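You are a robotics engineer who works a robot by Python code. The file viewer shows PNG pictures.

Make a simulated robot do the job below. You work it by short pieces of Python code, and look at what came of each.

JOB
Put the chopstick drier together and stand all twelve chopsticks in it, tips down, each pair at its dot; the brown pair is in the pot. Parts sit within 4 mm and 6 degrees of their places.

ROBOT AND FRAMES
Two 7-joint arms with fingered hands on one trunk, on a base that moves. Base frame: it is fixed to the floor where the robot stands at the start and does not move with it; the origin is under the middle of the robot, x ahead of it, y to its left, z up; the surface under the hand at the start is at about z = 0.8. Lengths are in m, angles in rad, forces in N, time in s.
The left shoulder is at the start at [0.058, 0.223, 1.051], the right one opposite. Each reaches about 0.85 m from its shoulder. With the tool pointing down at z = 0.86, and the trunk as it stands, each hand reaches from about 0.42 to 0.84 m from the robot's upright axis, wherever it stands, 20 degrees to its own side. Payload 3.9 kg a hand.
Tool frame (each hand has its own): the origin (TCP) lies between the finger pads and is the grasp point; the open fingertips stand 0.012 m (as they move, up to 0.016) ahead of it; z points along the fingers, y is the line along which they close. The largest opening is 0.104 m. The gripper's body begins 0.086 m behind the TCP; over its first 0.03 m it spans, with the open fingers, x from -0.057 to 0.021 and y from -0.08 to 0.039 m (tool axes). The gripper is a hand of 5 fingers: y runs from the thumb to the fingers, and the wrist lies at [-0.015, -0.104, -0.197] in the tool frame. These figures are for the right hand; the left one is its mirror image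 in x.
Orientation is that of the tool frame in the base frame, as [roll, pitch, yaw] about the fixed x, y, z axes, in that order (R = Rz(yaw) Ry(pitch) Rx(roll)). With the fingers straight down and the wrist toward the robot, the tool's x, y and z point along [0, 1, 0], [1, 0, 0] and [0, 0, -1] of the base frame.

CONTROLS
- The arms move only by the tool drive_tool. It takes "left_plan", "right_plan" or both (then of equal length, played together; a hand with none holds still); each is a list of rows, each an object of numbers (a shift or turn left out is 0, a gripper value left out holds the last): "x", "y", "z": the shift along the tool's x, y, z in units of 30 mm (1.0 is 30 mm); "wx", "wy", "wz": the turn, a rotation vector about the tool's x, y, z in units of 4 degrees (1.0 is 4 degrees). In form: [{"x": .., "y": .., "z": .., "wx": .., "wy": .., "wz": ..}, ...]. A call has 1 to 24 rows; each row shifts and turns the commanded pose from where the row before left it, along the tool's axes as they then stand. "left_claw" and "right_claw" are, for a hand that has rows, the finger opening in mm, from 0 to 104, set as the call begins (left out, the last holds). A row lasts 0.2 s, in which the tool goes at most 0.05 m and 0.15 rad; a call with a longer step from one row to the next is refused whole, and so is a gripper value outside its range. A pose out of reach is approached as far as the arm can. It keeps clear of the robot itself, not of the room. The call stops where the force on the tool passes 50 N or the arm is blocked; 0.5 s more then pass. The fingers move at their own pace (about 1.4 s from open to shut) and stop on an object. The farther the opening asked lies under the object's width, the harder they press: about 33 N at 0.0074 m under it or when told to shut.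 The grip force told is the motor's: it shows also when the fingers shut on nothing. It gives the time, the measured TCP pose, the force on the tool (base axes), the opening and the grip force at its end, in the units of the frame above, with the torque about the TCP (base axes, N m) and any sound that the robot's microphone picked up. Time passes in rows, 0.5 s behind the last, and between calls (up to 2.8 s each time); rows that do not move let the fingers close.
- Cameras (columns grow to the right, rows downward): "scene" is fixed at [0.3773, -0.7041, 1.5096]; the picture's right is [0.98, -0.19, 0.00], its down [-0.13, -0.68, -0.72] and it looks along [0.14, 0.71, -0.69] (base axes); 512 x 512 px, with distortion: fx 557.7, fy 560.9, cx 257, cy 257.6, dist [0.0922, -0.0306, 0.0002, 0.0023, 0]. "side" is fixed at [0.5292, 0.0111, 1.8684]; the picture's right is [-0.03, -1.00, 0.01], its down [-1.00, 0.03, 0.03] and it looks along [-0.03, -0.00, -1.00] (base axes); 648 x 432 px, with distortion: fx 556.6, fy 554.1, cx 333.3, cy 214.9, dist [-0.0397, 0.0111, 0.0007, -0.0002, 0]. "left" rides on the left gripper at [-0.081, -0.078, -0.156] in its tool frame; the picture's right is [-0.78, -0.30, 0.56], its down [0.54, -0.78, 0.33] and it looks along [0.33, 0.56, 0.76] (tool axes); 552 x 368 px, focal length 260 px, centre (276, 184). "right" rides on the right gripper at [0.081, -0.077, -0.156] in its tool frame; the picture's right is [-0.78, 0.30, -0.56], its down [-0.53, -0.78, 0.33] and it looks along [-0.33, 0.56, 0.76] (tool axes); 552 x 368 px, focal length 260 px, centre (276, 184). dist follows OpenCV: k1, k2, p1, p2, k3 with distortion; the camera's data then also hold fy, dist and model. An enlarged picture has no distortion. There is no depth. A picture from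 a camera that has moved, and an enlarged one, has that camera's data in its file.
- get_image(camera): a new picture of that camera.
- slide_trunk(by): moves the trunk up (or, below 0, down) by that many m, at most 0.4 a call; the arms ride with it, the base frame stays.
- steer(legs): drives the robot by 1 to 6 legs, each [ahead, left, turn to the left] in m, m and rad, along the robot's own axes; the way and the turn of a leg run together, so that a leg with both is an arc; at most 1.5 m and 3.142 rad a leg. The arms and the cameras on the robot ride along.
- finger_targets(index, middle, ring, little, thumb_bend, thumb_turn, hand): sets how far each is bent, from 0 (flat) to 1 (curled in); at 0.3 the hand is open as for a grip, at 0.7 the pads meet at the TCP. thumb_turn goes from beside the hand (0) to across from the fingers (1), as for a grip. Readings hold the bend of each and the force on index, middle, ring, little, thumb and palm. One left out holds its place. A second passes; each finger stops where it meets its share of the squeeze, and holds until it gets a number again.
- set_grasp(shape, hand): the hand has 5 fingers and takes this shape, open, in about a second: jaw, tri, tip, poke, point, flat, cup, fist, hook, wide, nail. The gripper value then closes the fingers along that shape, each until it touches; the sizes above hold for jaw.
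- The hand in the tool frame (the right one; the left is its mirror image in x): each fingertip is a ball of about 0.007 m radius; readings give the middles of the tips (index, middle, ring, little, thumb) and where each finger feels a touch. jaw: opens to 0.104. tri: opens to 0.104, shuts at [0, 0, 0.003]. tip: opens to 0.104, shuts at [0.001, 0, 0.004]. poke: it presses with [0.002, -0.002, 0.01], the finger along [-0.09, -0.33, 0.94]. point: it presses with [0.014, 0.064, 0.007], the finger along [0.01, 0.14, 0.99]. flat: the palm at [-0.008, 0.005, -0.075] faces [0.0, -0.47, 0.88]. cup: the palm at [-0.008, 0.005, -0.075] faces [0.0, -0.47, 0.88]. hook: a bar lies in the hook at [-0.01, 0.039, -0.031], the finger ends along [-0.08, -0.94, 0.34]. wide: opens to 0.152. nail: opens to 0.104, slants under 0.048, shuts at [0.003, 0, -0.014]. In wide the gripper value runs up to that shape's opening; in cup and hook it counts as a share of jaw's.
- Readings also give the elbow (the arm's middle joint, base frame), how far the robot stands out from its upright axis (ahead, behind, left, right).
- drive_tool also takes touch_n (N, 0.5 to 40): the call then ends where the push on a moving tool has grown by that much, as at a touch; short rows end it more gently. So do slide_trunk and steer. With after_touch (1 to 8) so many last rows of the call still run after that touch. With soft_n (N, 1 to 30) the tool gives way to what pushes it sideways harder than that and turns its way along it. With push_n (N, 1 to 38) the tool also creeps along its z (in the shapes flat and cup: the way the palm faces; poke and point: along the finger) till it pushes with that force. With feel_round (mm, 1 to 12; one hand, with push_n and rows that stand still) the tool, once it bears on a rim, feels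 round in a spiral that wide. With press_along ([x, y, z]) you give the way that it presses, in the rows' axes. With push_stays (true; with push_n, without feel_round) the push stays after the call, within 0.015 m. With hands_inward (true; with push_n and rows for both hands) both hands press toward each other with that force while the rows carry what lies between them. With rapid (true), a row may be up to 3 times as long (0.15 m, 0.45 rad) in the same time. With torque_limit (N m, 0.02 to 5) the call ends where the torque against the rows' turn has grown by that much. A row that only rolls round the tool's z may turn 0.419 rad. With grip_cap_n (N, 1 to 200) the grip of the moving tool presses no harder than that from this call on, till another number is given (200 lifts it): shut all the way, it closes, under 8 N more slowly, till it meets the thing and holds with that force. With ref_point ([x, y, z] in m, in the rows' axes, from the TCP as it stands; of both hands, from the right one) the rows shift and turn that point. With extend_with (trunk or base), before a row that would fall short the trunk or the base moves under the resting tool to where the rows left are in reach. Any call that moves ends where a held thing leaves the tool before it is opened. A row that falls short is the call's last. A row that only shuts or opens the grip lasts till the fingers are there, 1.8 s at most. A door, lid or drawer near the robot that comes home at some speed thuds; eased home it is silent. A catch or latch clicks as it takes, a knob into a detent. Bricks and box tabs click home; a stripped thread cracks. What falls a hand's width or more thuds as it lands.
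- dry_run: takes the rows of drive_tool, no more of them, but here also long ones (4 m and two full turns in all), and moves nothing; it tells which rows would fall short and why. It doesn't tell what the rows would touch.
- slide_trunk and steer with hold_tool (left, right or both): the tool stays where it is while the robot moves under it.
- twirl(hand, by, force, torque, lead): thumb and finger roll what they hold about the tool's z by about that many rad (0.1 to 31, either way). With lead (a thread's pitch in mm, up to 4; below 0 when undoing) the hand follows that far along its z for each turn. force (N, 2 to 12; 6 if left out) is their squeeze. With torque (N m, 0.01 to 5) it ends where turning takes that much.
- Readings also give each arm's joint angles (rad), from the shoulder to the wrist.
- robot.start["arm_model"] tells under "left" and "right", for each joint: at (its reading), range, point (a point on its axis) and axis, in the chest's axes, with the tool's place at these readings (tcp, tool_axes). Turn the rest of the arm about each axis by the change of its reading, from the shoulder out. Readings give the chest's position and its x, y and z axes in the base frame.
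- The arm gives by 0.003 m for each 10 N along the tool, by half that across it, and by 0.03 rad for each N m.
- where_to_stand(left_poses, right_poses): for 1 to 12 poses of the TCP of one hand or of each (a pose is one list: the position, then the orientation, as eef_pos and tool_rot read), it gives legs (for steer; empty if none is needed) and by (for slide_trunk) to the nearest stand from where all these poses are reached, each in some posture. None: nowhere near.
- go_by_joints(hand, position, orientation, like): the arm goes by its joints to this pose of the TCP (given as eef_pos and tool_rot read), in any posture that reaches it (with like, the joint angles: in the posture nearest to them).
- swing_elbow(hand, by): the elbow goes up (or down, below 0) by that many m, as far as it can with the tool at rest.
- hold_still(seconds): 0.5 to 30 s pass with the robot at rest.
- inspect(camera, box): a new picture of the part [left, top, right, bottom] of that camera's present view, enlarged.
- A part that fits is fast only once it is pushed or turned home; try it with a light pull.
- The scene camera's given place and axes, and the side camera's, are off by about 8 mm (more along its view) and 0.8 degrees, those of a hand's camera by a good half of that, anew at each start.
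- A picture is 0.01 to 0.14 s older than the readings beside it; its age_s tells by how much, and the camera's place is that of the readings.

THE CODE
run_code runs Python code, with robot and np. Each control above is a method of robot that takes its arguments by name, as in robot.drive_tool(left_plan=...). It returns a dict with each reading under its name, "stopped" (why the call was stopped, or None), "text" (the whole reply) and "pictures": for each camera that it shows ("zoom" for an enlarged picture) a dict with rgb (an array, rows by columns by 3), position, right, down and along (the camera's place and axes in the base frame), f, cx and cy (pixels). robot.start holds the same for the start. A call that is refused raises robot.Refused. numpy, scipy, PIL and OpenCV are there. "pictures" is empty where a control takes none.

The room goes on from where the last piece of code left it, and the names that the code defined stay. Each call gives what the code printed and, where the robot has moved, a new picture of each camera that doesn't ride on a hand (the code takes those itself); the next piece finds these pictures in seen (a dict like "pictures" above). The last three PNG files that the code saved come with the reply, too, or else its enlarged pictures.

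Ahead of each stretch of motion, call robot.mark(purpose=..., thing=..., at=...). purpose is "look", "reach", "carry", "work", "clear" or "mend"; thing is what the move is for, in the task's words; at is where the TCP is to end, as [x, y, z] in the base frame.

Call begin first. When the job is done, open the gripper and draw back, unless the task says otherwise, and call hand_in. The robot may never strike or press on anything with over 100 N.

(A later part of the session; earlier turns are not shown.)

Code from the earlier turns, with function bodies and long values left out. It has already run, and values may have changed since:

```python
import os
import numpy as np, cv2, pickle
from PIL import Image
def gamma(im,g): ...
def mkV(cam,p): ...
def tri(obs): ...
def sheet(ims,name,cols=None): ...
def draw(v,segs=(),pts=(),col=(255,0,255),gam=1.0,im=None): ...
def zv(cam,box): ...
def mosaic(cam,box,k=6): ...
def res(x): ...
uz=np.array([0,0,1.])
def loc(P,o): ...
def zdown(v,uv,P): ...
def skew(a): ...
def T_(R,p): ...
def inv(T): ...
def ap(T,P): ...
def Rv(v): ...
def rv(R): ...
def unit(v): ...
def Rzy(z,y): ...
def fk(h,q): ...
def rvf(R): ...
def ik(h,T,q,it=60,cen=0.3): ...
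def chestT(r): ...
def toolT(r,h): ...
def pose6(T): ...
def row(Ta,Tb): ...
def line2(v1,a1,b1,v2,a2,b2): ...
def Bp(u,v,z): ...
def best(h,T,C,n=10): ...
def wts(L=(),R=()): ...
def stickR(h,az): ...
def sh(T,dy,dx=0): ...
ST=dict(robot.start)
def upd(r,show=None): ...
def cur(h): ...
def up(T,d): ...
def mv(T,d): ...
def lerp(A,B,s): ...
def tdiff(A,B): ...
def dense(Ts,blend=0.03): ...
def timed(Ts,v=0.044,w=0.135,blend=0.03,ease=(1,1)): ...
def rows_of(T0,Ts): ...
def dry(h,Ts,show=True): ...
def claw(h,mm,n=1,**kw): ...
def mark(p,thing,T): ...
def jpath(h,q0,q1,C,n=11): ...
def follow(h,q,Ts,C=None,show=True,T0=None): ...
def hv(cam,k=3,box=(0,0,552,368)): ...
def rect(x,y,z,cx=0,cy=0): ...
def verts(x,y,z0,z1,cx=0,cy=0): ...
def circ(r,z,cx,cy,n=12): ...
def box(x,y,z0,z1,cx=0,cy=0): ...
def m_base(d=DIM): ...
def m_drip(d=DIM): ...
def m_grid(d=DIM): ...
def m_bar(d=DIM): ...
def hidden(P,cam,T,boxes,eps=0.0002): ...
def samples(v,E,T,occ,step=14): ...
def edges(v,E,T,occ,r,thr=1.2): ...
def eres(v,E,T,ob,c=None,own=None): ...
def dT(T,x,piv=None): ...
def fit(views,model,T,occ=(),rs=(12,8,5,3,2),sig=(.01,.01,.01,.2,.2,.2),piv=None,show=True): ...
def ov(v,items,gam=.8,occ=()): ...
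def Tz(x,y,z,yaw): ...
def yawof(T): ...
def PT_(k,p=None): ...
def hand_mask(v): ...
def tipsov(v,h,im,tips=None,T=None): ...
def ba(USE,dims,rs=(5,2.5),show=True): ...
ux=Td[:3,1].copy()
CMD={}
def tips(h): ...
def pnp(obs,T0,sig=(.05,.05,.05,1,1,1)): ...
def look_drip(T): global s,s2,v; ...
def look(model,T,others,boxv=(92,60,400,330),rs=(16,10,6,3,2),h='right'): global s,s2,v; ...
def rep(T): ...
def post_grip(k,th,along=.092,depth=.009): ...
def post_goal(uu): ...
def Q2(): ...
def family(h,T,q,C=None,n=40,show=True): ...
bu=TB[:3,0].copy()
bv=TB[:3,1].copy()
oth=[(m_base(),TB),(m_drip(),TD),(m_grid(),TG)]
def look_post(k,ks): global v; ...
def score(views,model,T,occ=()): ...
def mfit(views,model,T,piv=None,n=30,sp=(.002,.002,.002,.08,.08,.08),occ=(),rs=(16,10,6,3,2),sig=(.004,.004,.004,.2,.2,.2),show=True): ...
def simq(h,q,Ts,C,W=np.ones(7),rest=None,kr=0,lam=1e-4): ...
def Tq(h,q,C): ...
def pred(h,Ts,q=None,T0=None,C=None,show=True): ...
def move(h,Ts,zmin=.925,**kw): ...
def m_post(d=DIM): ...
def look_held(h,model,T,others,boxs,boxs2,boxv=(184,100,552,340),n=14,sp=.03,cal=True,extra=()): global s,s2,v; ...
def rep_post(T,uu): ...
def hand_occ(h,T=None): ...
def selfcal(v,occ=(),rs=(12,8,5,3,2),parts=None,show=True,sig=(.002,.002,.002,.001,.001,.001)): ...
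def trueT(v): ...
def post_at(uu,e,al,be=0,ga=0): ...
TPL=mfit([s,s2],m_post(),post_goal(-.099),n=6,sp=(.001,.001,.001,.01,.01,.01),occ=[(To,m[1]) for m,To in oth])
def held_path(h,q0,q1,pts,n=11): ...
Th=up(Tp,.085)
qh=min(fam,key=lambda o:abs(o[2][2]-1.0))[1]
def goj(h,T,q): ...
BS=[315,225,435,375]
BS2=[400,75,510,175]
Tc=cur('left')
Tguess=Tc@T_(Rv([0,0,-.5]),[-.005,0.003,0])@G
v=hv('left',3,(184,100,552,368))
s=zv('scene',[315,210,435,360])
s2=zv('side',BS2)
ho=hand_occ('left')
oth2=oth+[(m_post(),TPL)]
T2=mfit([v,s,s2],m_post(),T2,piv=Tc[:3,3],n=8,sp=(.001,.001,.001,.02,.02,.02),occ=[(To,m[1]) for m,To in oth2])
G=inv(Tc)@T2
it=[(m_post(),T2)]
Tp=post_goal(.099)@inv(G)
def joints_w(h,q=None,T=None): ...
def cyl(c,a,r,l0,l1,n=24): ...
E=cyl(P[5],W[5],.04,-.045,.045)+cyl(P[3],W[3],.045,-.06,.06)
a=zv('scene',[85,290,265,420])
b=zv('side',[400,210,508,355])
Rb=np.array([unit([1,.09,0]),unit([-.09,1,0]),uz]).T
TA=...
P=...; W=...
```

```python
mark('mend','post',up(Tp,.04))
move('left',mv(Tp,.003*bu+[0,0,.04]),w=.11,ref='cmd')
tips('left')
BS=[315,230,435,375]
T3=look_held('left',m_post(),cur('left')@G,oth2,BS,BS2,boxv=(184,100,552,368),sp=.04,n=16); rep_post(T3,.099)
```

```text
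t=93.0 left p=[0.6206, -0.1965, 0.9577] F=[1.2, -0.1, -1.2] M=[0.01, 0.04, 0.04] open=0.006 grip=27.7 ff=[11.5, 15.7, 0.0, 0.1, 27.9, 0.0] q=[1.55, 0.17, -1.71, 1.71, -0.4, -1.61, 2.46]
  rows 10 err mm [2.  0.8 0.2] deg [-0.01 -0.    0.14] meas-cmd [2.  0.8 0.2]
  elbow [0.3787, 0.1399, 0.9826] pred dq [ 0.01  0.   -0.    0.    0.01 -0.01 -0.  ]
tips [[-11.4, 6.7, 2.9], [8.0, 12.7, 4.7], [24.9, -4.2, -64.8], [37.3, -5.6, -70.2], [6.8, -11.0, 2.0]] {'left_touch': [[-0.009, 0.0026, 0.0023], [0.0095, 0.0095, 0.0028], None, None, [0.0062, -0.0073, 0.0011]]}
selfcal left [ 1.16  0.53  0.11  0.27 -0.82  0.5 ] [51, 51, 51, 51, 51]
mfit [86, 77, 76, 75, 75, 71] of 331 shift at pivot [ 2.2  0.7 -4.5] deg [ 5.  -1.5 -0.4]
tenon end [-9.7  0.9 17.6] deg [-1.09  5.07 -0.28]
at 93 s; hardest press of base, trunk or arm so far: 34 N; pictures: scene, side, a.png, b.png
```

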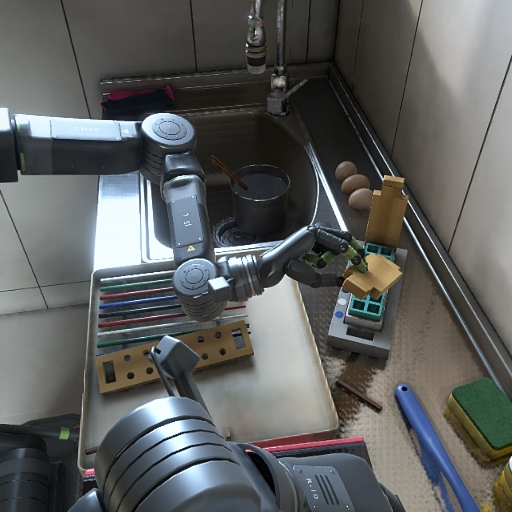

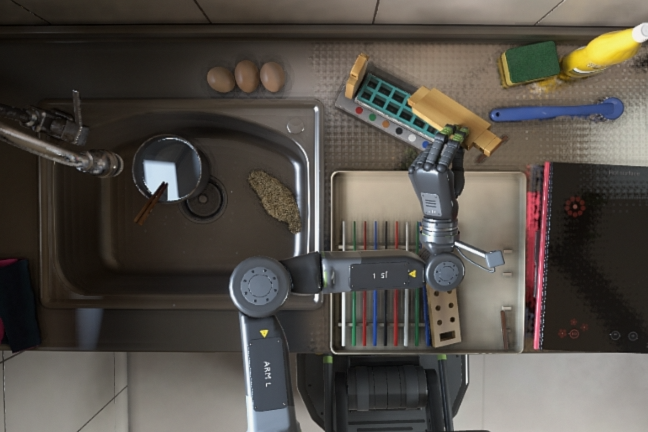

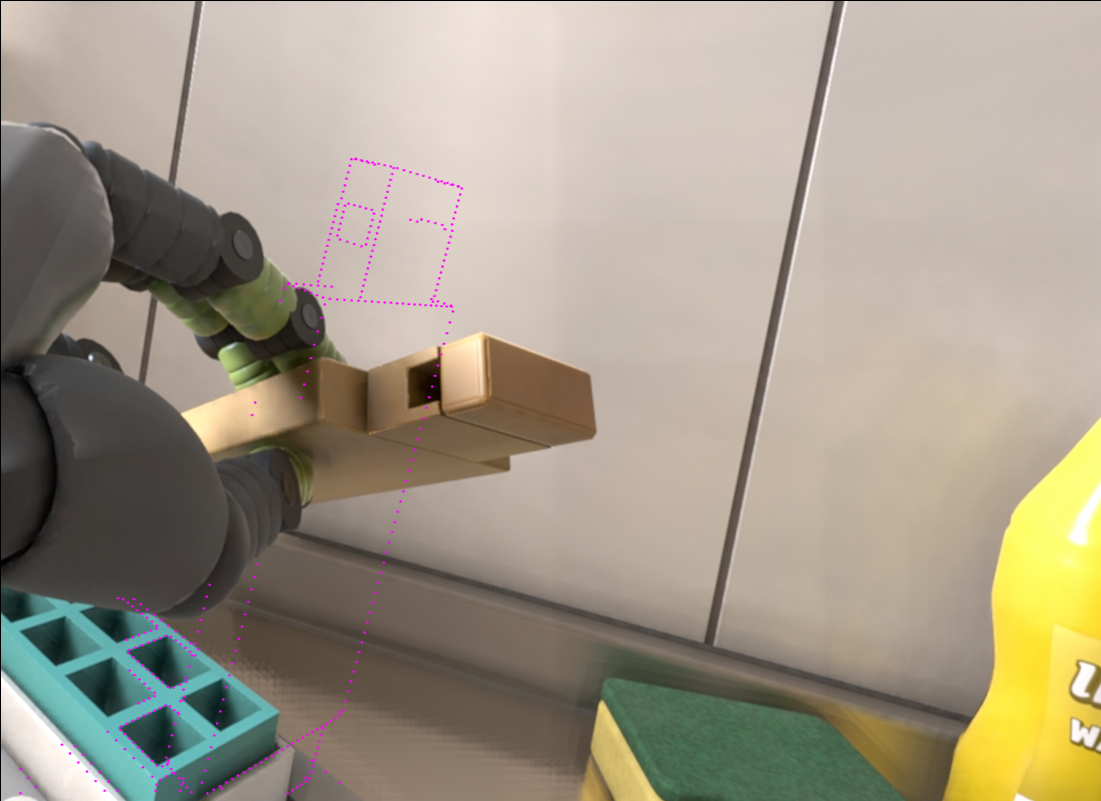

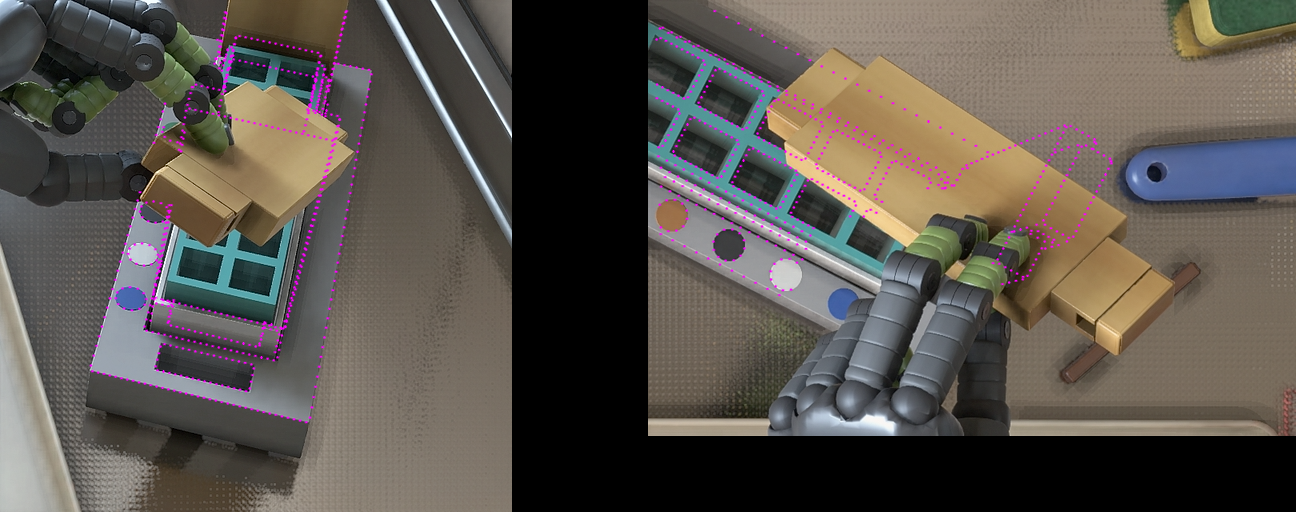

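```python
G0=inv(post_grip('post1',26,depth=.0115))@PT_('post1'); Tp0=post_goal(.099)@inv(G0)
mark('mend','post',up(Tp0,.07))
move('left',[up(cur('left'),.025),up(Tp0,.07)],claw=5,w=.11,ref='cmd',grip_cap_n=200,still=2)
tips('left'); print(ST['left_bend'])
def G_from_tips(h,Gnom):
    t=np.array(ST[h+'_fingertips']); d=t[1]-t[0]; a=np.arctan2(d[1],abs(d[0]))*(1 if h=='left' else -1)
    return T_(Rv([0,0,a]),[0,0,0])@Gnom
T3=look_held('left',m_post(),cur('left')@G_from_tips('left',G0),oth2,[315,195,445,355],BS2,boxv=(184,100,552,368),sp=.08,n=24); rep_post(T3,.099)
```

```text
t=96.1 left p=[0.6193, -0.1968, 0.9905] F=[-0.3, -0.1, -0.7] M=[-0.01, 0.0, -0.01] open=0.0067 grip=10.0 ff=[5.3, 6.4, 0.0, 0.0, 11.8, 0.0] q=[1.48, 0.01, -1.23, 1.64, 0.03, -1.84, 2.58]
  rows 13 err mm [ 0.4 -0.8 -0.6] deg [ 0.36 -0.    0.03] meas-cmd [ 0.4 -0.8 -0.6]
  elbow [0.3773, 0.0892, 0.9691] pred dq [ 0.    0.   -0.01 -0.01 -0.    0.01  0.01]
tips [[-10.0, 11.0, 3.9], [8.6, 13.3, 4.3], [24.9, -5.2, -65.3], [37.4, -5.8, -70.4], [4.6, -11.5, 3.3]] {'left_touch': [[-0.0091, 0.0059, 0.005], [0.0097, 0.0074, 0.0029], None, None, [0.0039, -0.0071, 0.0031]]}
[0.66, 0.66, 1.0, 1.0, 0.68, 1.0]
selfcal left [ 1.09  1.33  0.63  0.93 -0.86 -0.01] [40, 40, 40, 40, 40]
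mfit [154, 154, 154, 154, 154, 154] of 260 shift at pivot [-1.   2.6 -4.9] deg [ 3.5 10.1 -4.2]
tenon end [ -8.9 -21.3  45.1] deg [-10.4    4.59  -7.85]
at 96 s; hardest press of base, trunk or arm so far: 34 N; pictures: scene, side, a.png, b.png
```

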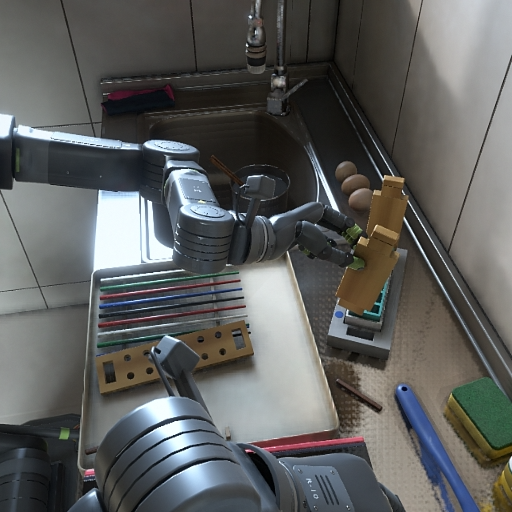

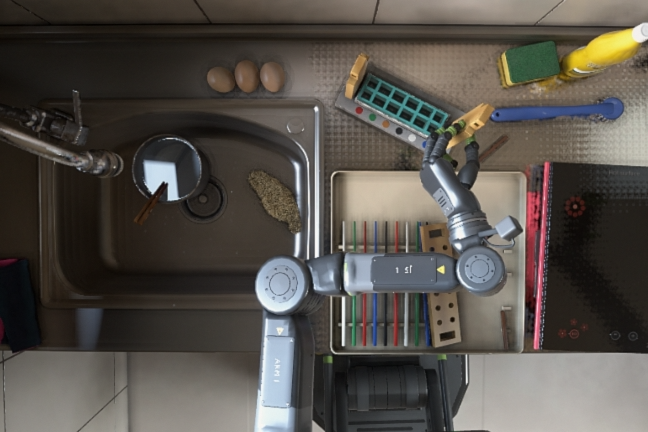

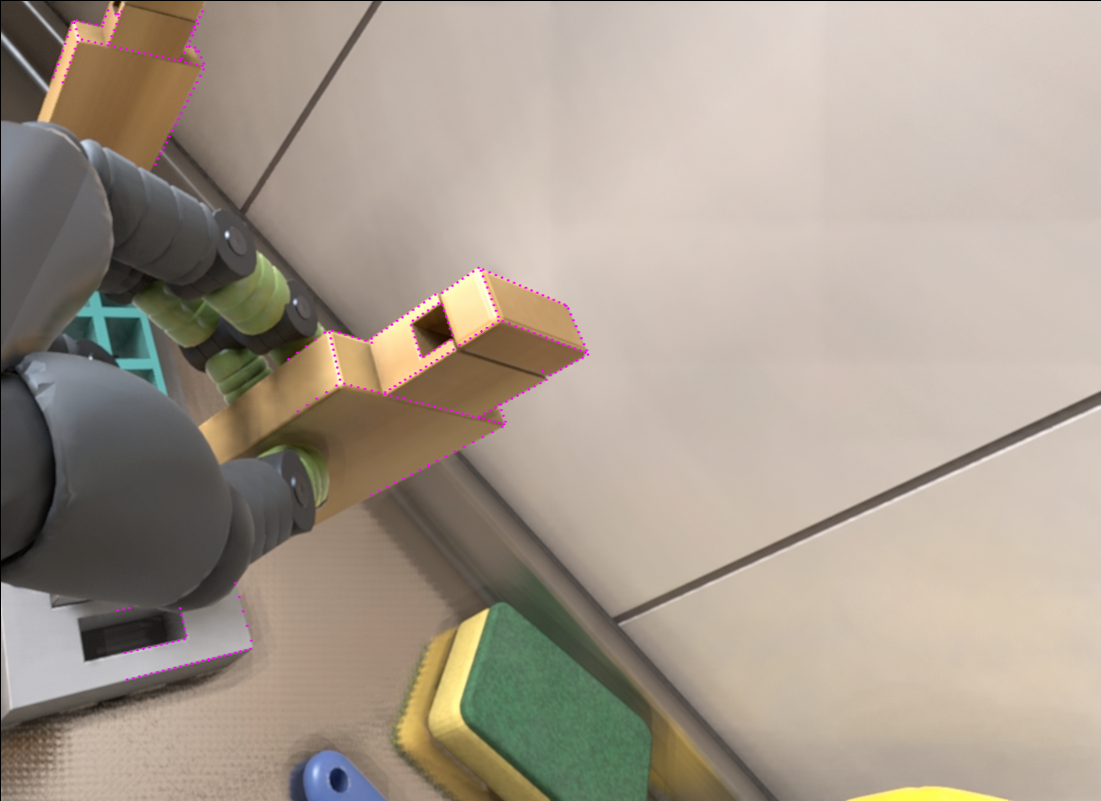

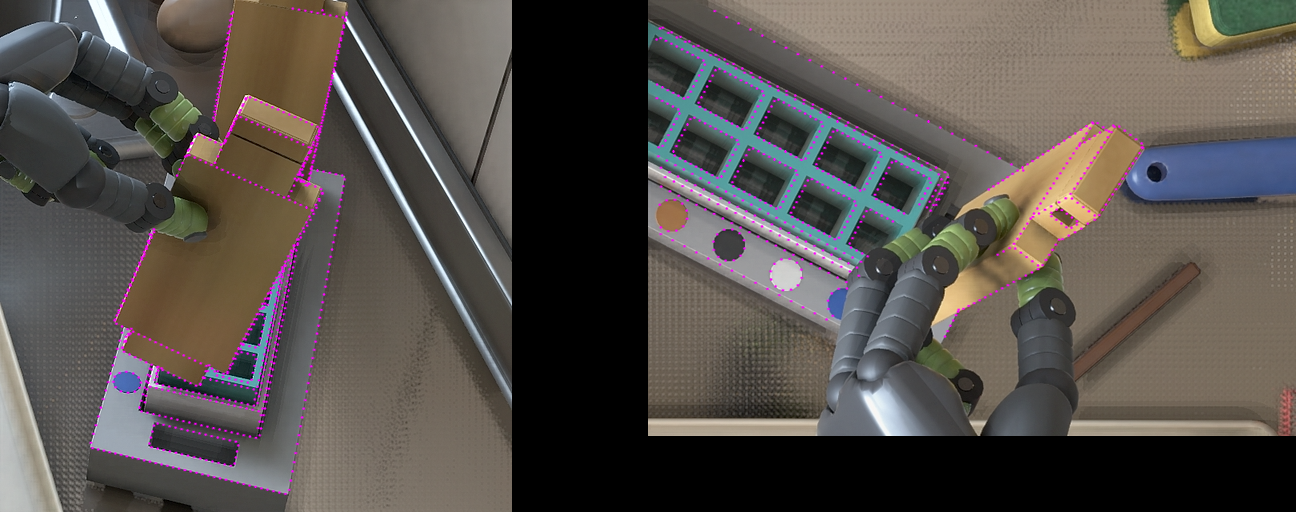

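```python
G=inv(cur('left'))@T3; Tp=post_goal(.099)@inv(G); print(Tp); print(ap(inv(G),ST['left_fingertips'])*1000)
pred('left',[up(Tp,.04),Tp]); dry('left',[up(Tp,.04),Tp])
mark('carry','post',Tp)
move('left',mv(Tp,.002*bu+[0,0,.038]),w=.06,v=.015,ref='cmd')
tips('left'); BS=[315,225,435,375]
T3=look_held('left',m_post(),cur('left')@G,oth2,BS,BS2,boxv=(184,100,552,368),sp=.04,n=14); rep_post(T3,.099)
```

```text
[[-0.2886  0.3584  0.8878  0.6196]
 [ 0.0223  0.9296 -0.368  -0.1976]
 [-0.9572 -0.0864 -0.2763  0.9264]
 [ 0.      0.      0.      1.    ]]
[[-11.3132 -13.371  106.1799]
 [-11.4219 -18.2     88.0669]
 [ 15.8484 -86.6188  93.2917]
 [ 18.4398 -94.7163  82.7876]
 [ 12.702  -14.8776  94.3152]]
    [ 0.62  -0.198  0.966] q [ 1.39 -0.04 -1.29  1.59 -0.16 -1.86  2.82] elbow [0.367 0.07  0.938] min z 0.938 margin 0.14 err 0.0
    [ 0.62  -0.198  0.926] q [ 1.33 -0.02 -1.34  1.57 -0.2  -1.82  2.88] elbow [0.36  0.074 0.918] min z 0.918 margin 0.12 err 0.0
dry: every row is in reach
t=97.9 left p=[0.6194, -0.1987, 0.9629] F=[0.5, 0.1, -1.5] M=[0.03, 0.02, 0.01] open=0.0075 grip=10.3 ff=[4.7, 5.4, 0.0, 0.0, 10.2, 0.0] q=[1.43, -0.03, -1.34, 1.58, -0.1, -1.87, 2.88]
  rows 7 err mm [ 0.7  0.7 -1.5] deg [ 0.07 -0.06  0.16] meas-cmd [ 0.7  0.7 -1.5]
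  elbow [0.3706, 0.0727, 0.9507] pred dq [ 0.04  0.01 -0.05 -0.    0.06 -0.    0.05]
tips [[-9.1, 11.5, 3.7], [8.6, 13.3, 4.3], [24.9, -5.2, -65.3], [37.4, -5.8, -70.4], [4.6, -11.5, 3.3]] {'left_touch': [[-0.0083, 0.0056, 0.0034], [0.0099, 0.0081, 0.0035], None, None, [0.0046, -0.0067, 0.0029]]}
selfcal left [ 1.56  1.05  0.46  0.57 -1.22  0.73] [24, 24, 24, 24, 18]
mfit [166, 166, 165, 165, 165, 165] of 259 shift at pivot [-1.4 -1.4  1.1] deg [-0.2 -1.   0.7]
tenon end [ 1.9  1.7 20. ] deg [0.95 0.42 0.83]
at 98 s; hardest press of base, trunk or arm so far: 34 N; pictures: scene, side, a.png, b.png
```

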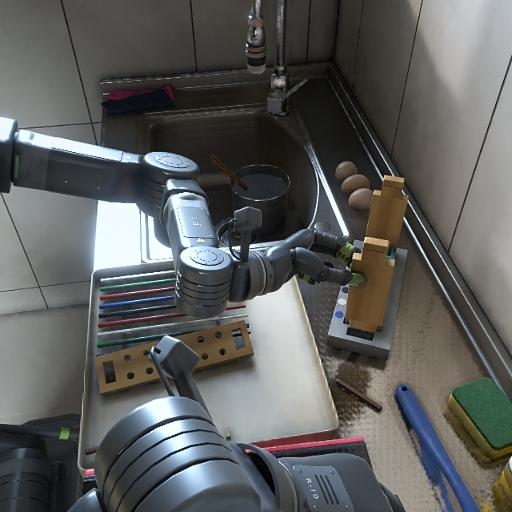

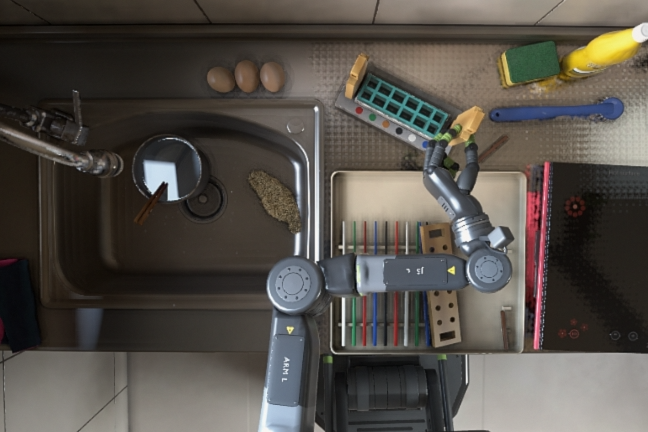

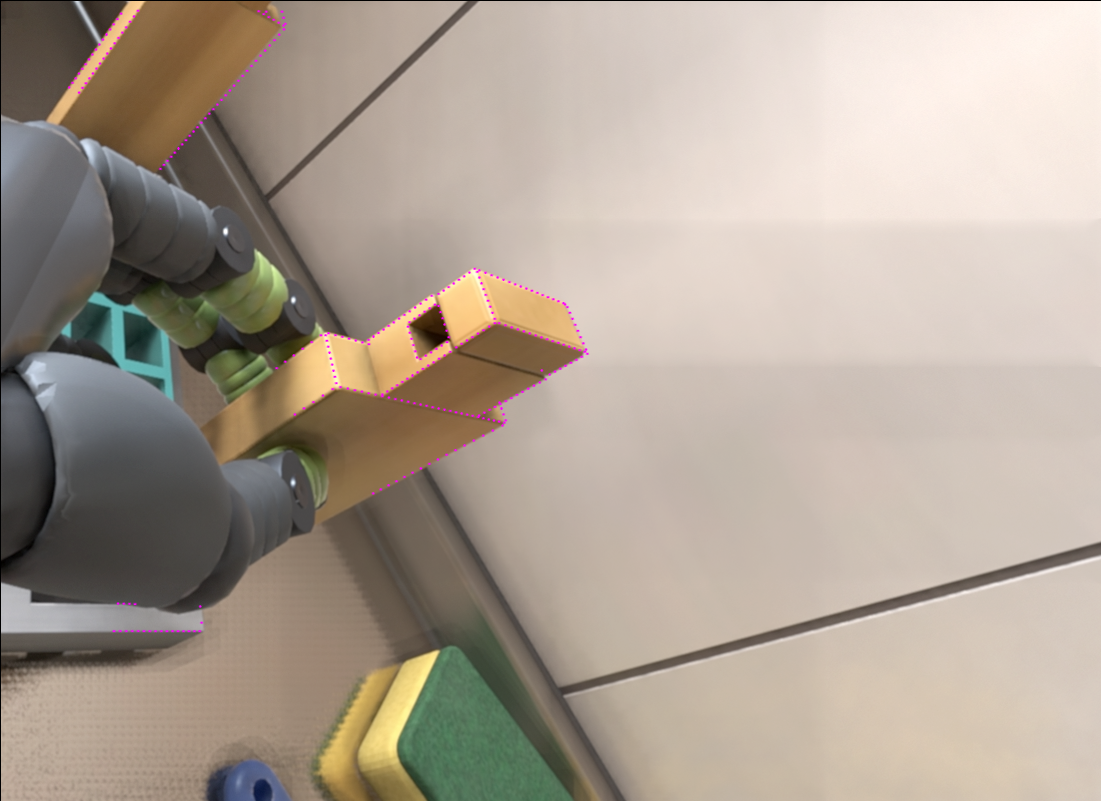

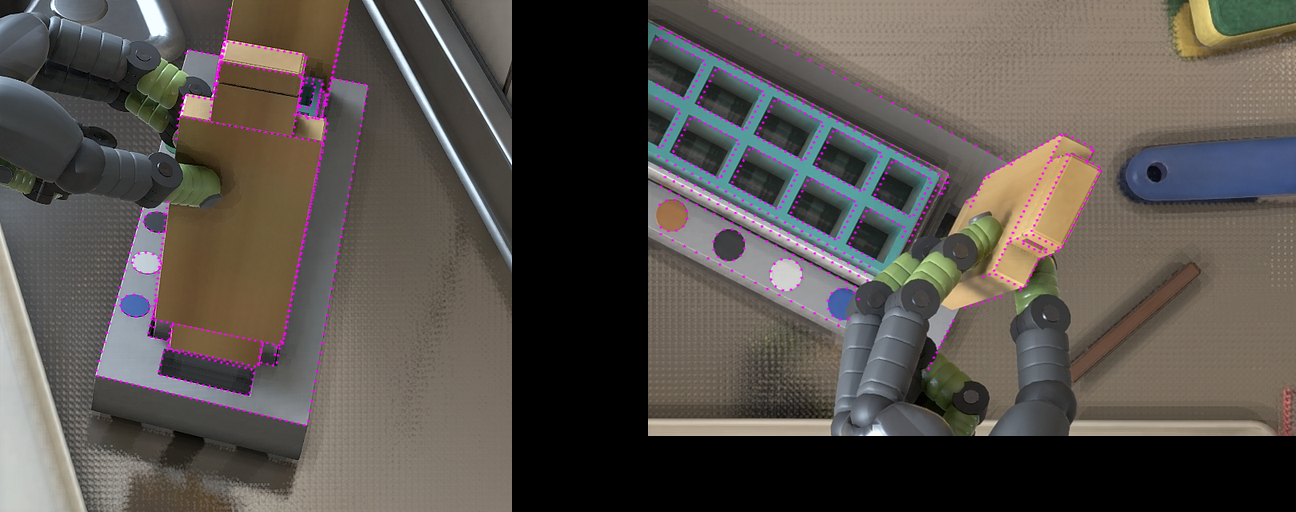

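```python
G=inv(cur('left'))@T3; Gi=inv(G)
move('left',post_at(.099,(0,-2,3.5),-4)@Gi,v=.007,w=.04,zmin=.91)
T3=look_held('left',m_post(),cur('left')@G,oth2,BS,BS2,boxv=(184,100,552,368),sp=.015,n=8); rep_post(T3,.099)
z=zv('scene',[325,290,410,375]); rep_post(fit([z,s,s2],m_post(),T3,occ=[hand_occ('left')],rs=(4,3,2)),.099)
Image.fromarray(ov(z.around(Bp(.099,0,.83),.08,900,600),oth+[(m_post(),T3)],.7)).save('c.png')
```

```text
t=99.4 left p=[0.6263, -0.1986, 0.9494] F=[0.3, -0.5, 0.0] M=[0.03, 0.01, 0.0] open=0.0075 grip=11.0 ff=[3.9, 6.2, 0.0, 0.1, 10.2, 0.0] q=[1.45, -0.03, -1.34, 1.55, -0.01, -1.85, 2.84]
  rows 6 err mm [-0.1  0.5  1.7] deg [-0.3   0.26  0.13] meas-cmd [0.7 1.3 0.2]
  elbow [0.3708, 0.0734, 0.9562] pred dq [ 0.02  0.01 -0.02  0.    0.03 -0.    0.02]
selfcal left [ 1.28  0.5   0.32  0.23 -0.88  0.02] [27, 27, 27, 24, 24]
mfit [122, 122, 122, 122, 122, 122] of 248 shift at pivot [ 0.5 -0.5 -0.7] deg [ 1.7 -0.4 -0.3]
tenon end [-2.8 -2.8  4.5] deg [-4.55  1.31 -0.09]
fit: shift mm [-0.08  0.02  0.18] deg [-0.47  0.26 -0.29] sd [0.14 0.23 0.26 0.11 0.1  0.35] [(67, 0.38), (95, 0.47), (53, 0.32)]
tenon end [-2.6 -2.9  4.7] deg [-4.55  0.79 -0.41]
at 99 s; hardest press of base, trunk or arm so far: 34 N; pictures: scene, side, a.png, b.png, c.png
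```

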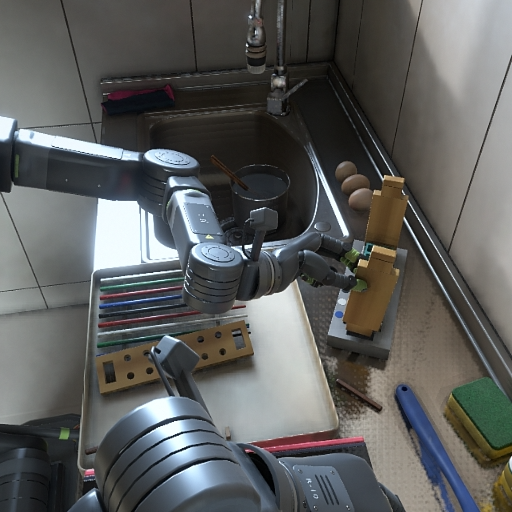

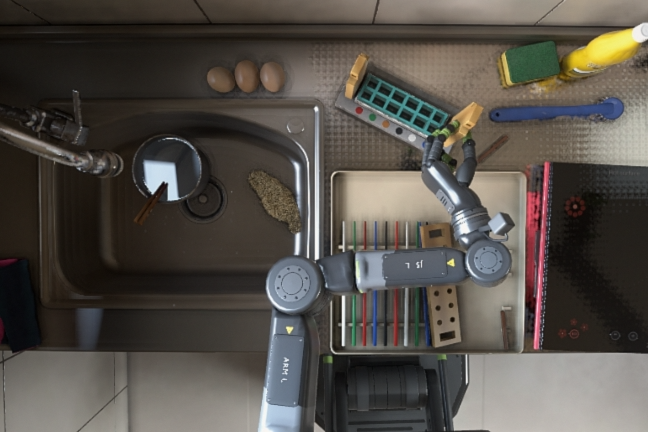

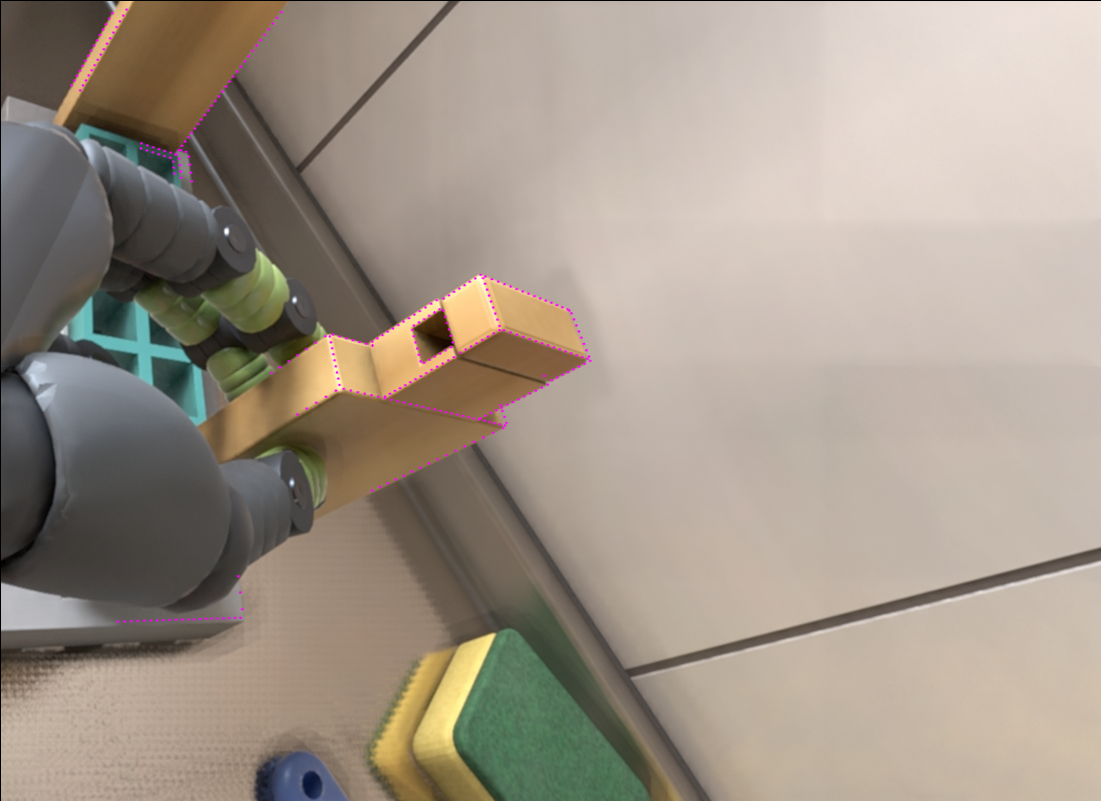

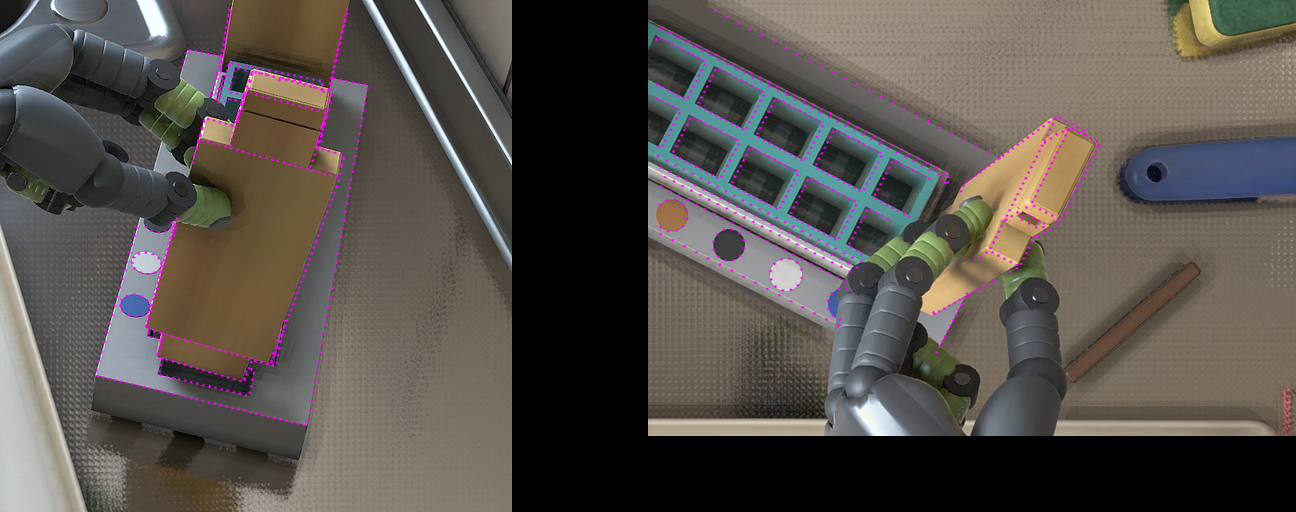

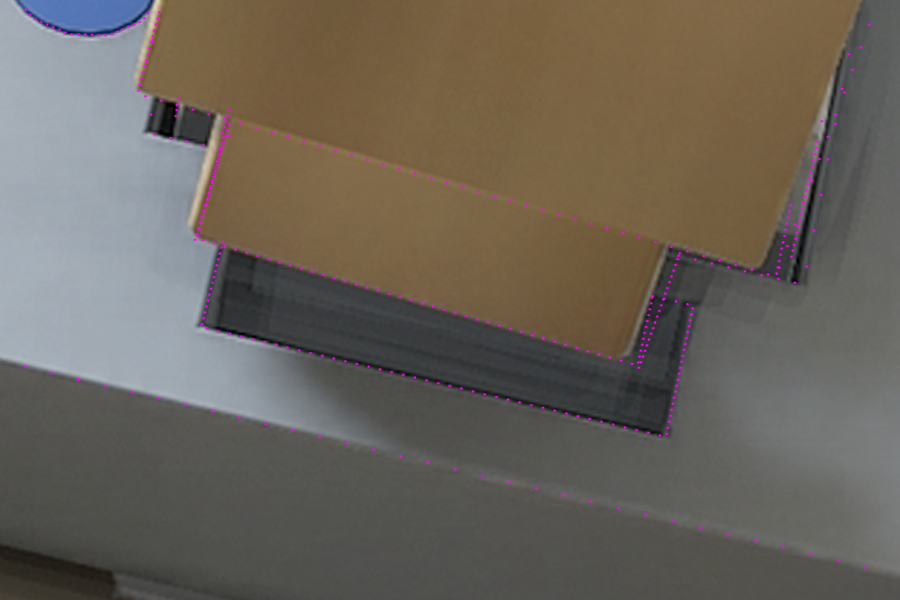

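```python
G=inv(cur('left'))@T3
move('left',mv(cur('left'),.0026*bu+.0006*bv+[0,0,-.002]),v=.002,zmin=.91)
T3=look_held('left',m_post(),cur('left')@G,oth2,BS,BS2,boxv=(184,100,552,368),sp=.01,n=6); rep_post(T3,.099)
z=zv('scene',[325,290,410,375]); T3b=fit([z,s,s2],m_post(),T3,occ=[hand_occ('left')],rs=(4,3,2)); rep_post(T3b,.099)
Image.fromarray(ov(z.around(Bp(.099,0,.83),.08,900,600),oth+[(m_post(),T3b)],.7)).save('c.png'); os.remove('a.png')
```

```text
t=100.6 left p=[0.6253, -0.203, 0.9485] F=[0.1, -0.3, -0.5] M=[0.0, 0.01, 0.0] open=0.0075 grip=11.1 ff=[3.9, 6.3, 0.0, 0.1, 10.1, 0.1] q=[1.49, -0.03, -1.39, 1.54, 0.05, -1.85, 2.9]
  rows 5 err mm [-0.3 -1.8  1.1] deg [-0.03 -0.17 -0.11] meas-cmd [ 0.4 -0.6  1.3]
  elbow [0.3772, 0.0729, 0.9688] pred dq [ 0.04  0.01 -0.05 -0.    0.06  0.    0.05]
selfcal left [ 1.42  0.9   0.27  0.54 -1.    0.13] [30, 29, 28, 28, 28]
mfit [128, 128, 128, 128, 128, 128] of 247 shift at pivot [ 0.4  1.1 -0.6] deg [ 0.   0.1 -0.1]
tenon end [ 0.3 -1.7  3. ] deg [-4.5   1.32 -0.27]
fit: shift mm [-0.13 -0.22  0.55] deg [-0.5   0.21 -0.13] sd [0.14 0.23 0.26 0.11 0.1  0.32] [(71, 0.38), (95, 0.47), (53, 0.29)]
tenon end [ 0.8 -1.6  3.5] deg [-4.44  0.79 -0.42]
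at 101 s; hardest press of base, trunk or arm so far: 34 N; pictures: scene, side, b.png, c.png
```

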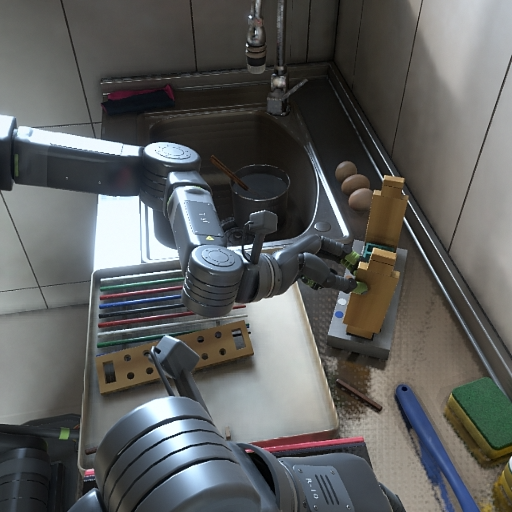

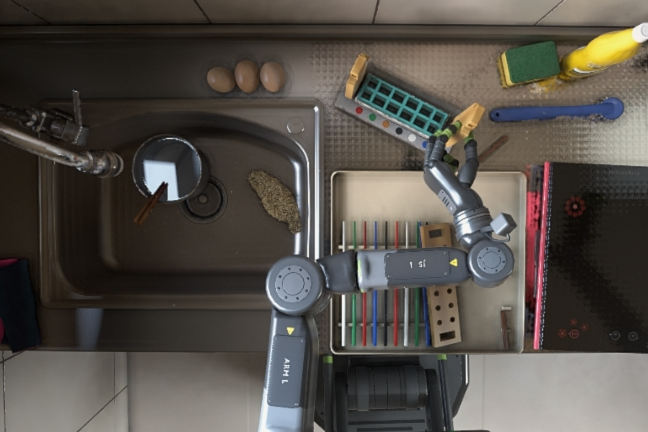

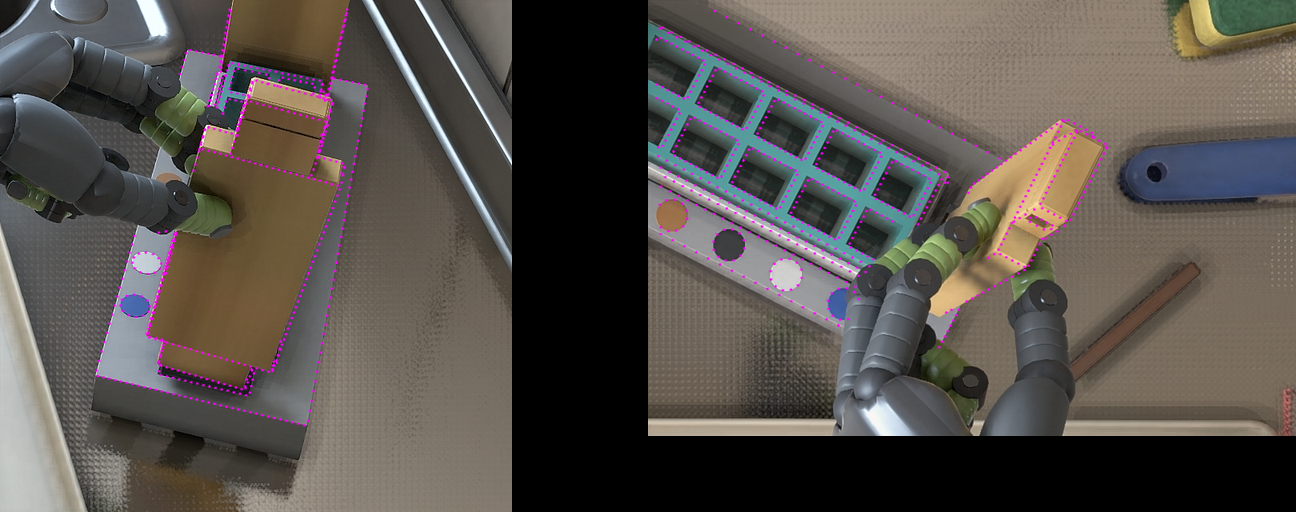

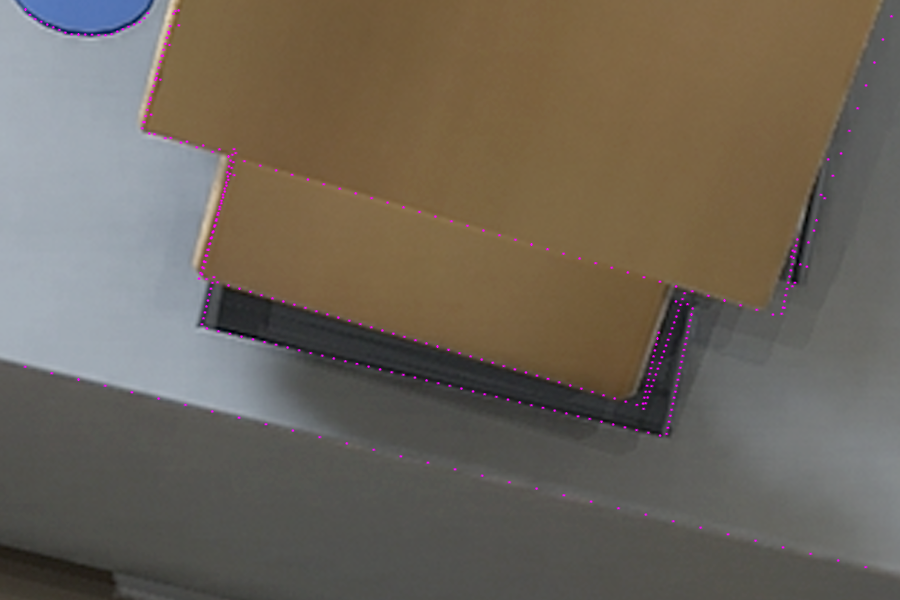

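```python
G=inv(cur('left'))@T3; Gi=inv(G); du=0.
seq=[((du,-1.7,-.7),-4.4,1.2),((du,1.6,-.8),-4.4,1.2),((du,1.6,-2.2),-1.5,1),((du,.9,-6),0,.6),((du,.5,-21),0,0)]
mark('work','post',post_at(.099,(0,0,-18),0)@Gi)
move('left',[post_at(.099,e,a,b)@Gi for e,a,b in seq],v=.004,w=.025,blend=0,ease=(0,0),touch_n=4,ref='meas',zmin=.91)
T3=look_held('left',m_post(),cur('left')@G,oth2,BS,BS2,boxv=(184,100,552,368),sp=.015,n=8); rep_post(T3,.099); os.remove('a.png')
```

```text
STOPPED: stopped in row 5 (left hand): the force on the tool changed by as much as was asked; the commanded pose now lies on the row's line, as far along as the tool got
t=102.1 left p=[0.6235, -0.2016, 0.9431] F=[0.0, 0.7, -0.4] M=[0.03, 0.03, 0.0] open=0.0056 grip=9.0 ff=[3.4, 5.8, 0.0, 0.0, 9.2, 0.0] q=[1.45, -0.02, -1.4, 1.56, -0.02, -1.83, 2.92]
  rows 9 err mm [ 3.  -4.6 19.6] deg [ 2.25  0.86 -0.21] meas-cmd [0. 0. 0.]
  elbow [0.3749, 0.0749, 0.9558] pred dq [ 0.03 -0.02  0.04 -0.02  0.02 -0.01 -0.08]
selfcal left [ 1.78  1.38  0.65  0.79 -1.4   0.61] [34, 25, 25, 23, 23]
mfit [140, 140, 139, 139, 139, 139] of 234 shift at pivot [ 1.8 -0.5  0.6] deg [0.3 2.5 1.2]
tenon end [ 0.7 -1.5 -1.8] deg [-4.19  0.58  0.98]
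at 102 s; hardest press of base, trunk or arm so far: 34 N; pictures: scene, side, b.png
```

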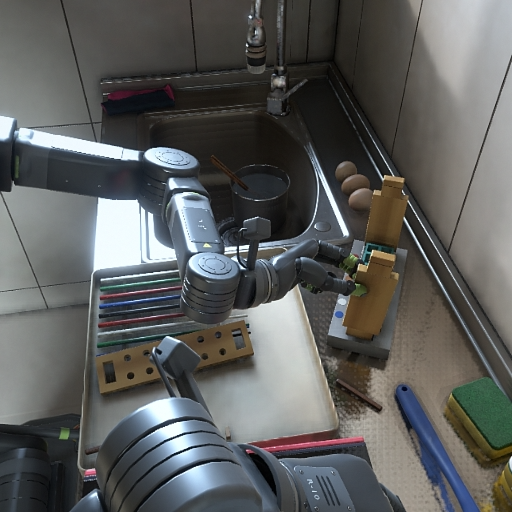

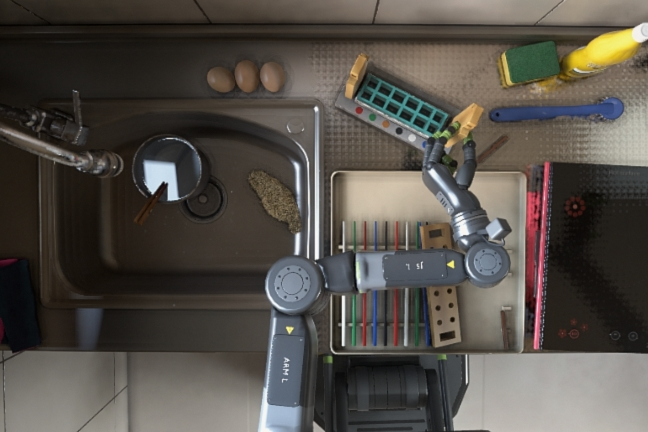

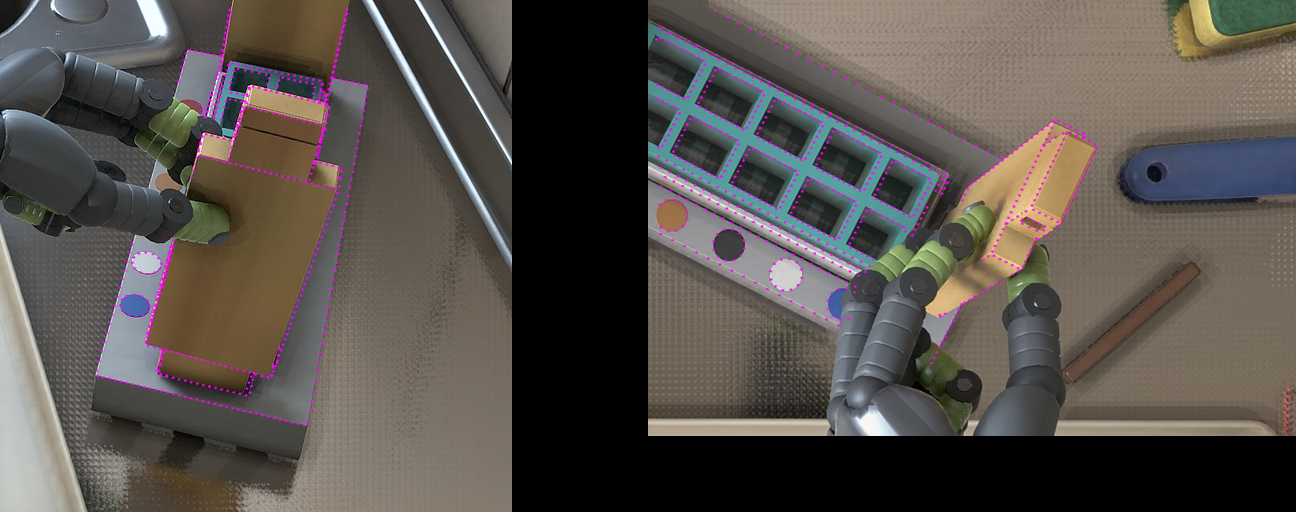

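```python
G=inv(cur('left'))@T3; Gi=inv(G); du=.4
seq=[((du,-1.3,-.1),-4.2,.6),((du,2.2,-.1),-4.2,.6)]
move('left',[post_at(.099,e,a,b,.5)@Gi for e,a,b in seq],v=.002,w=.025,blend=0,ease=(0,0),ref='meas',zmin=.91)
T3=look_held('left',m_post(),cur('left')@G,oth2,BS,BS2,boxv=(184,100,552,368),sp=.015,n=8); rep_post(T3,.099); os.remove('a.png')
z=zv('scene',[325,290,410,375]); Image.fromarray(ov(z.around(Bp(.099,0,.83),.08,900,600),oth+[(m_post(),T3)],.7)).save('c.png')
```

```text
t=103.2 left p=[0.6278, -0.2042, 0.9448] F=[-0.6, 0.2, -1.4] M=[0.0, 0.01, -0.01] open=0.0068 grip=7.3 ff=[3.2, 5.1, 0.1, 0.1, 8.4, 0.1] q=[1.43, -0.02, -1.36, 1.55, -0.05, -1.81, 2.9]
  rows 3 err mm [ 0.9 -1.2 -0. ] deg [-0.7  -0.28 -0.04] meas-cmd [ 0.9 -1.2 -0. ]
  elbow [0.3707, 0.0773, 0.951] pred dq [-0.03 -0.    0.03  0.   -0.04  0.   -0.02]
selfcal left [ 1.36  1.47  0.39  1.   -0.96  0.06] [26, 26, 21, 20, 20]
mfit [120, 120, 120, 119, 119, 119] of 240 shift at pivot [-2.   1.3 -0.4] deg [ 2.1 -0.2 -1. ]
tenon end [-1.8  0.7 -0.5] deg [-4.45  2.06 -0.45]
at 103 s; hardest press of base, trunk or arm so far: 34 N; pictures: scene, side, b.png, c.png
```

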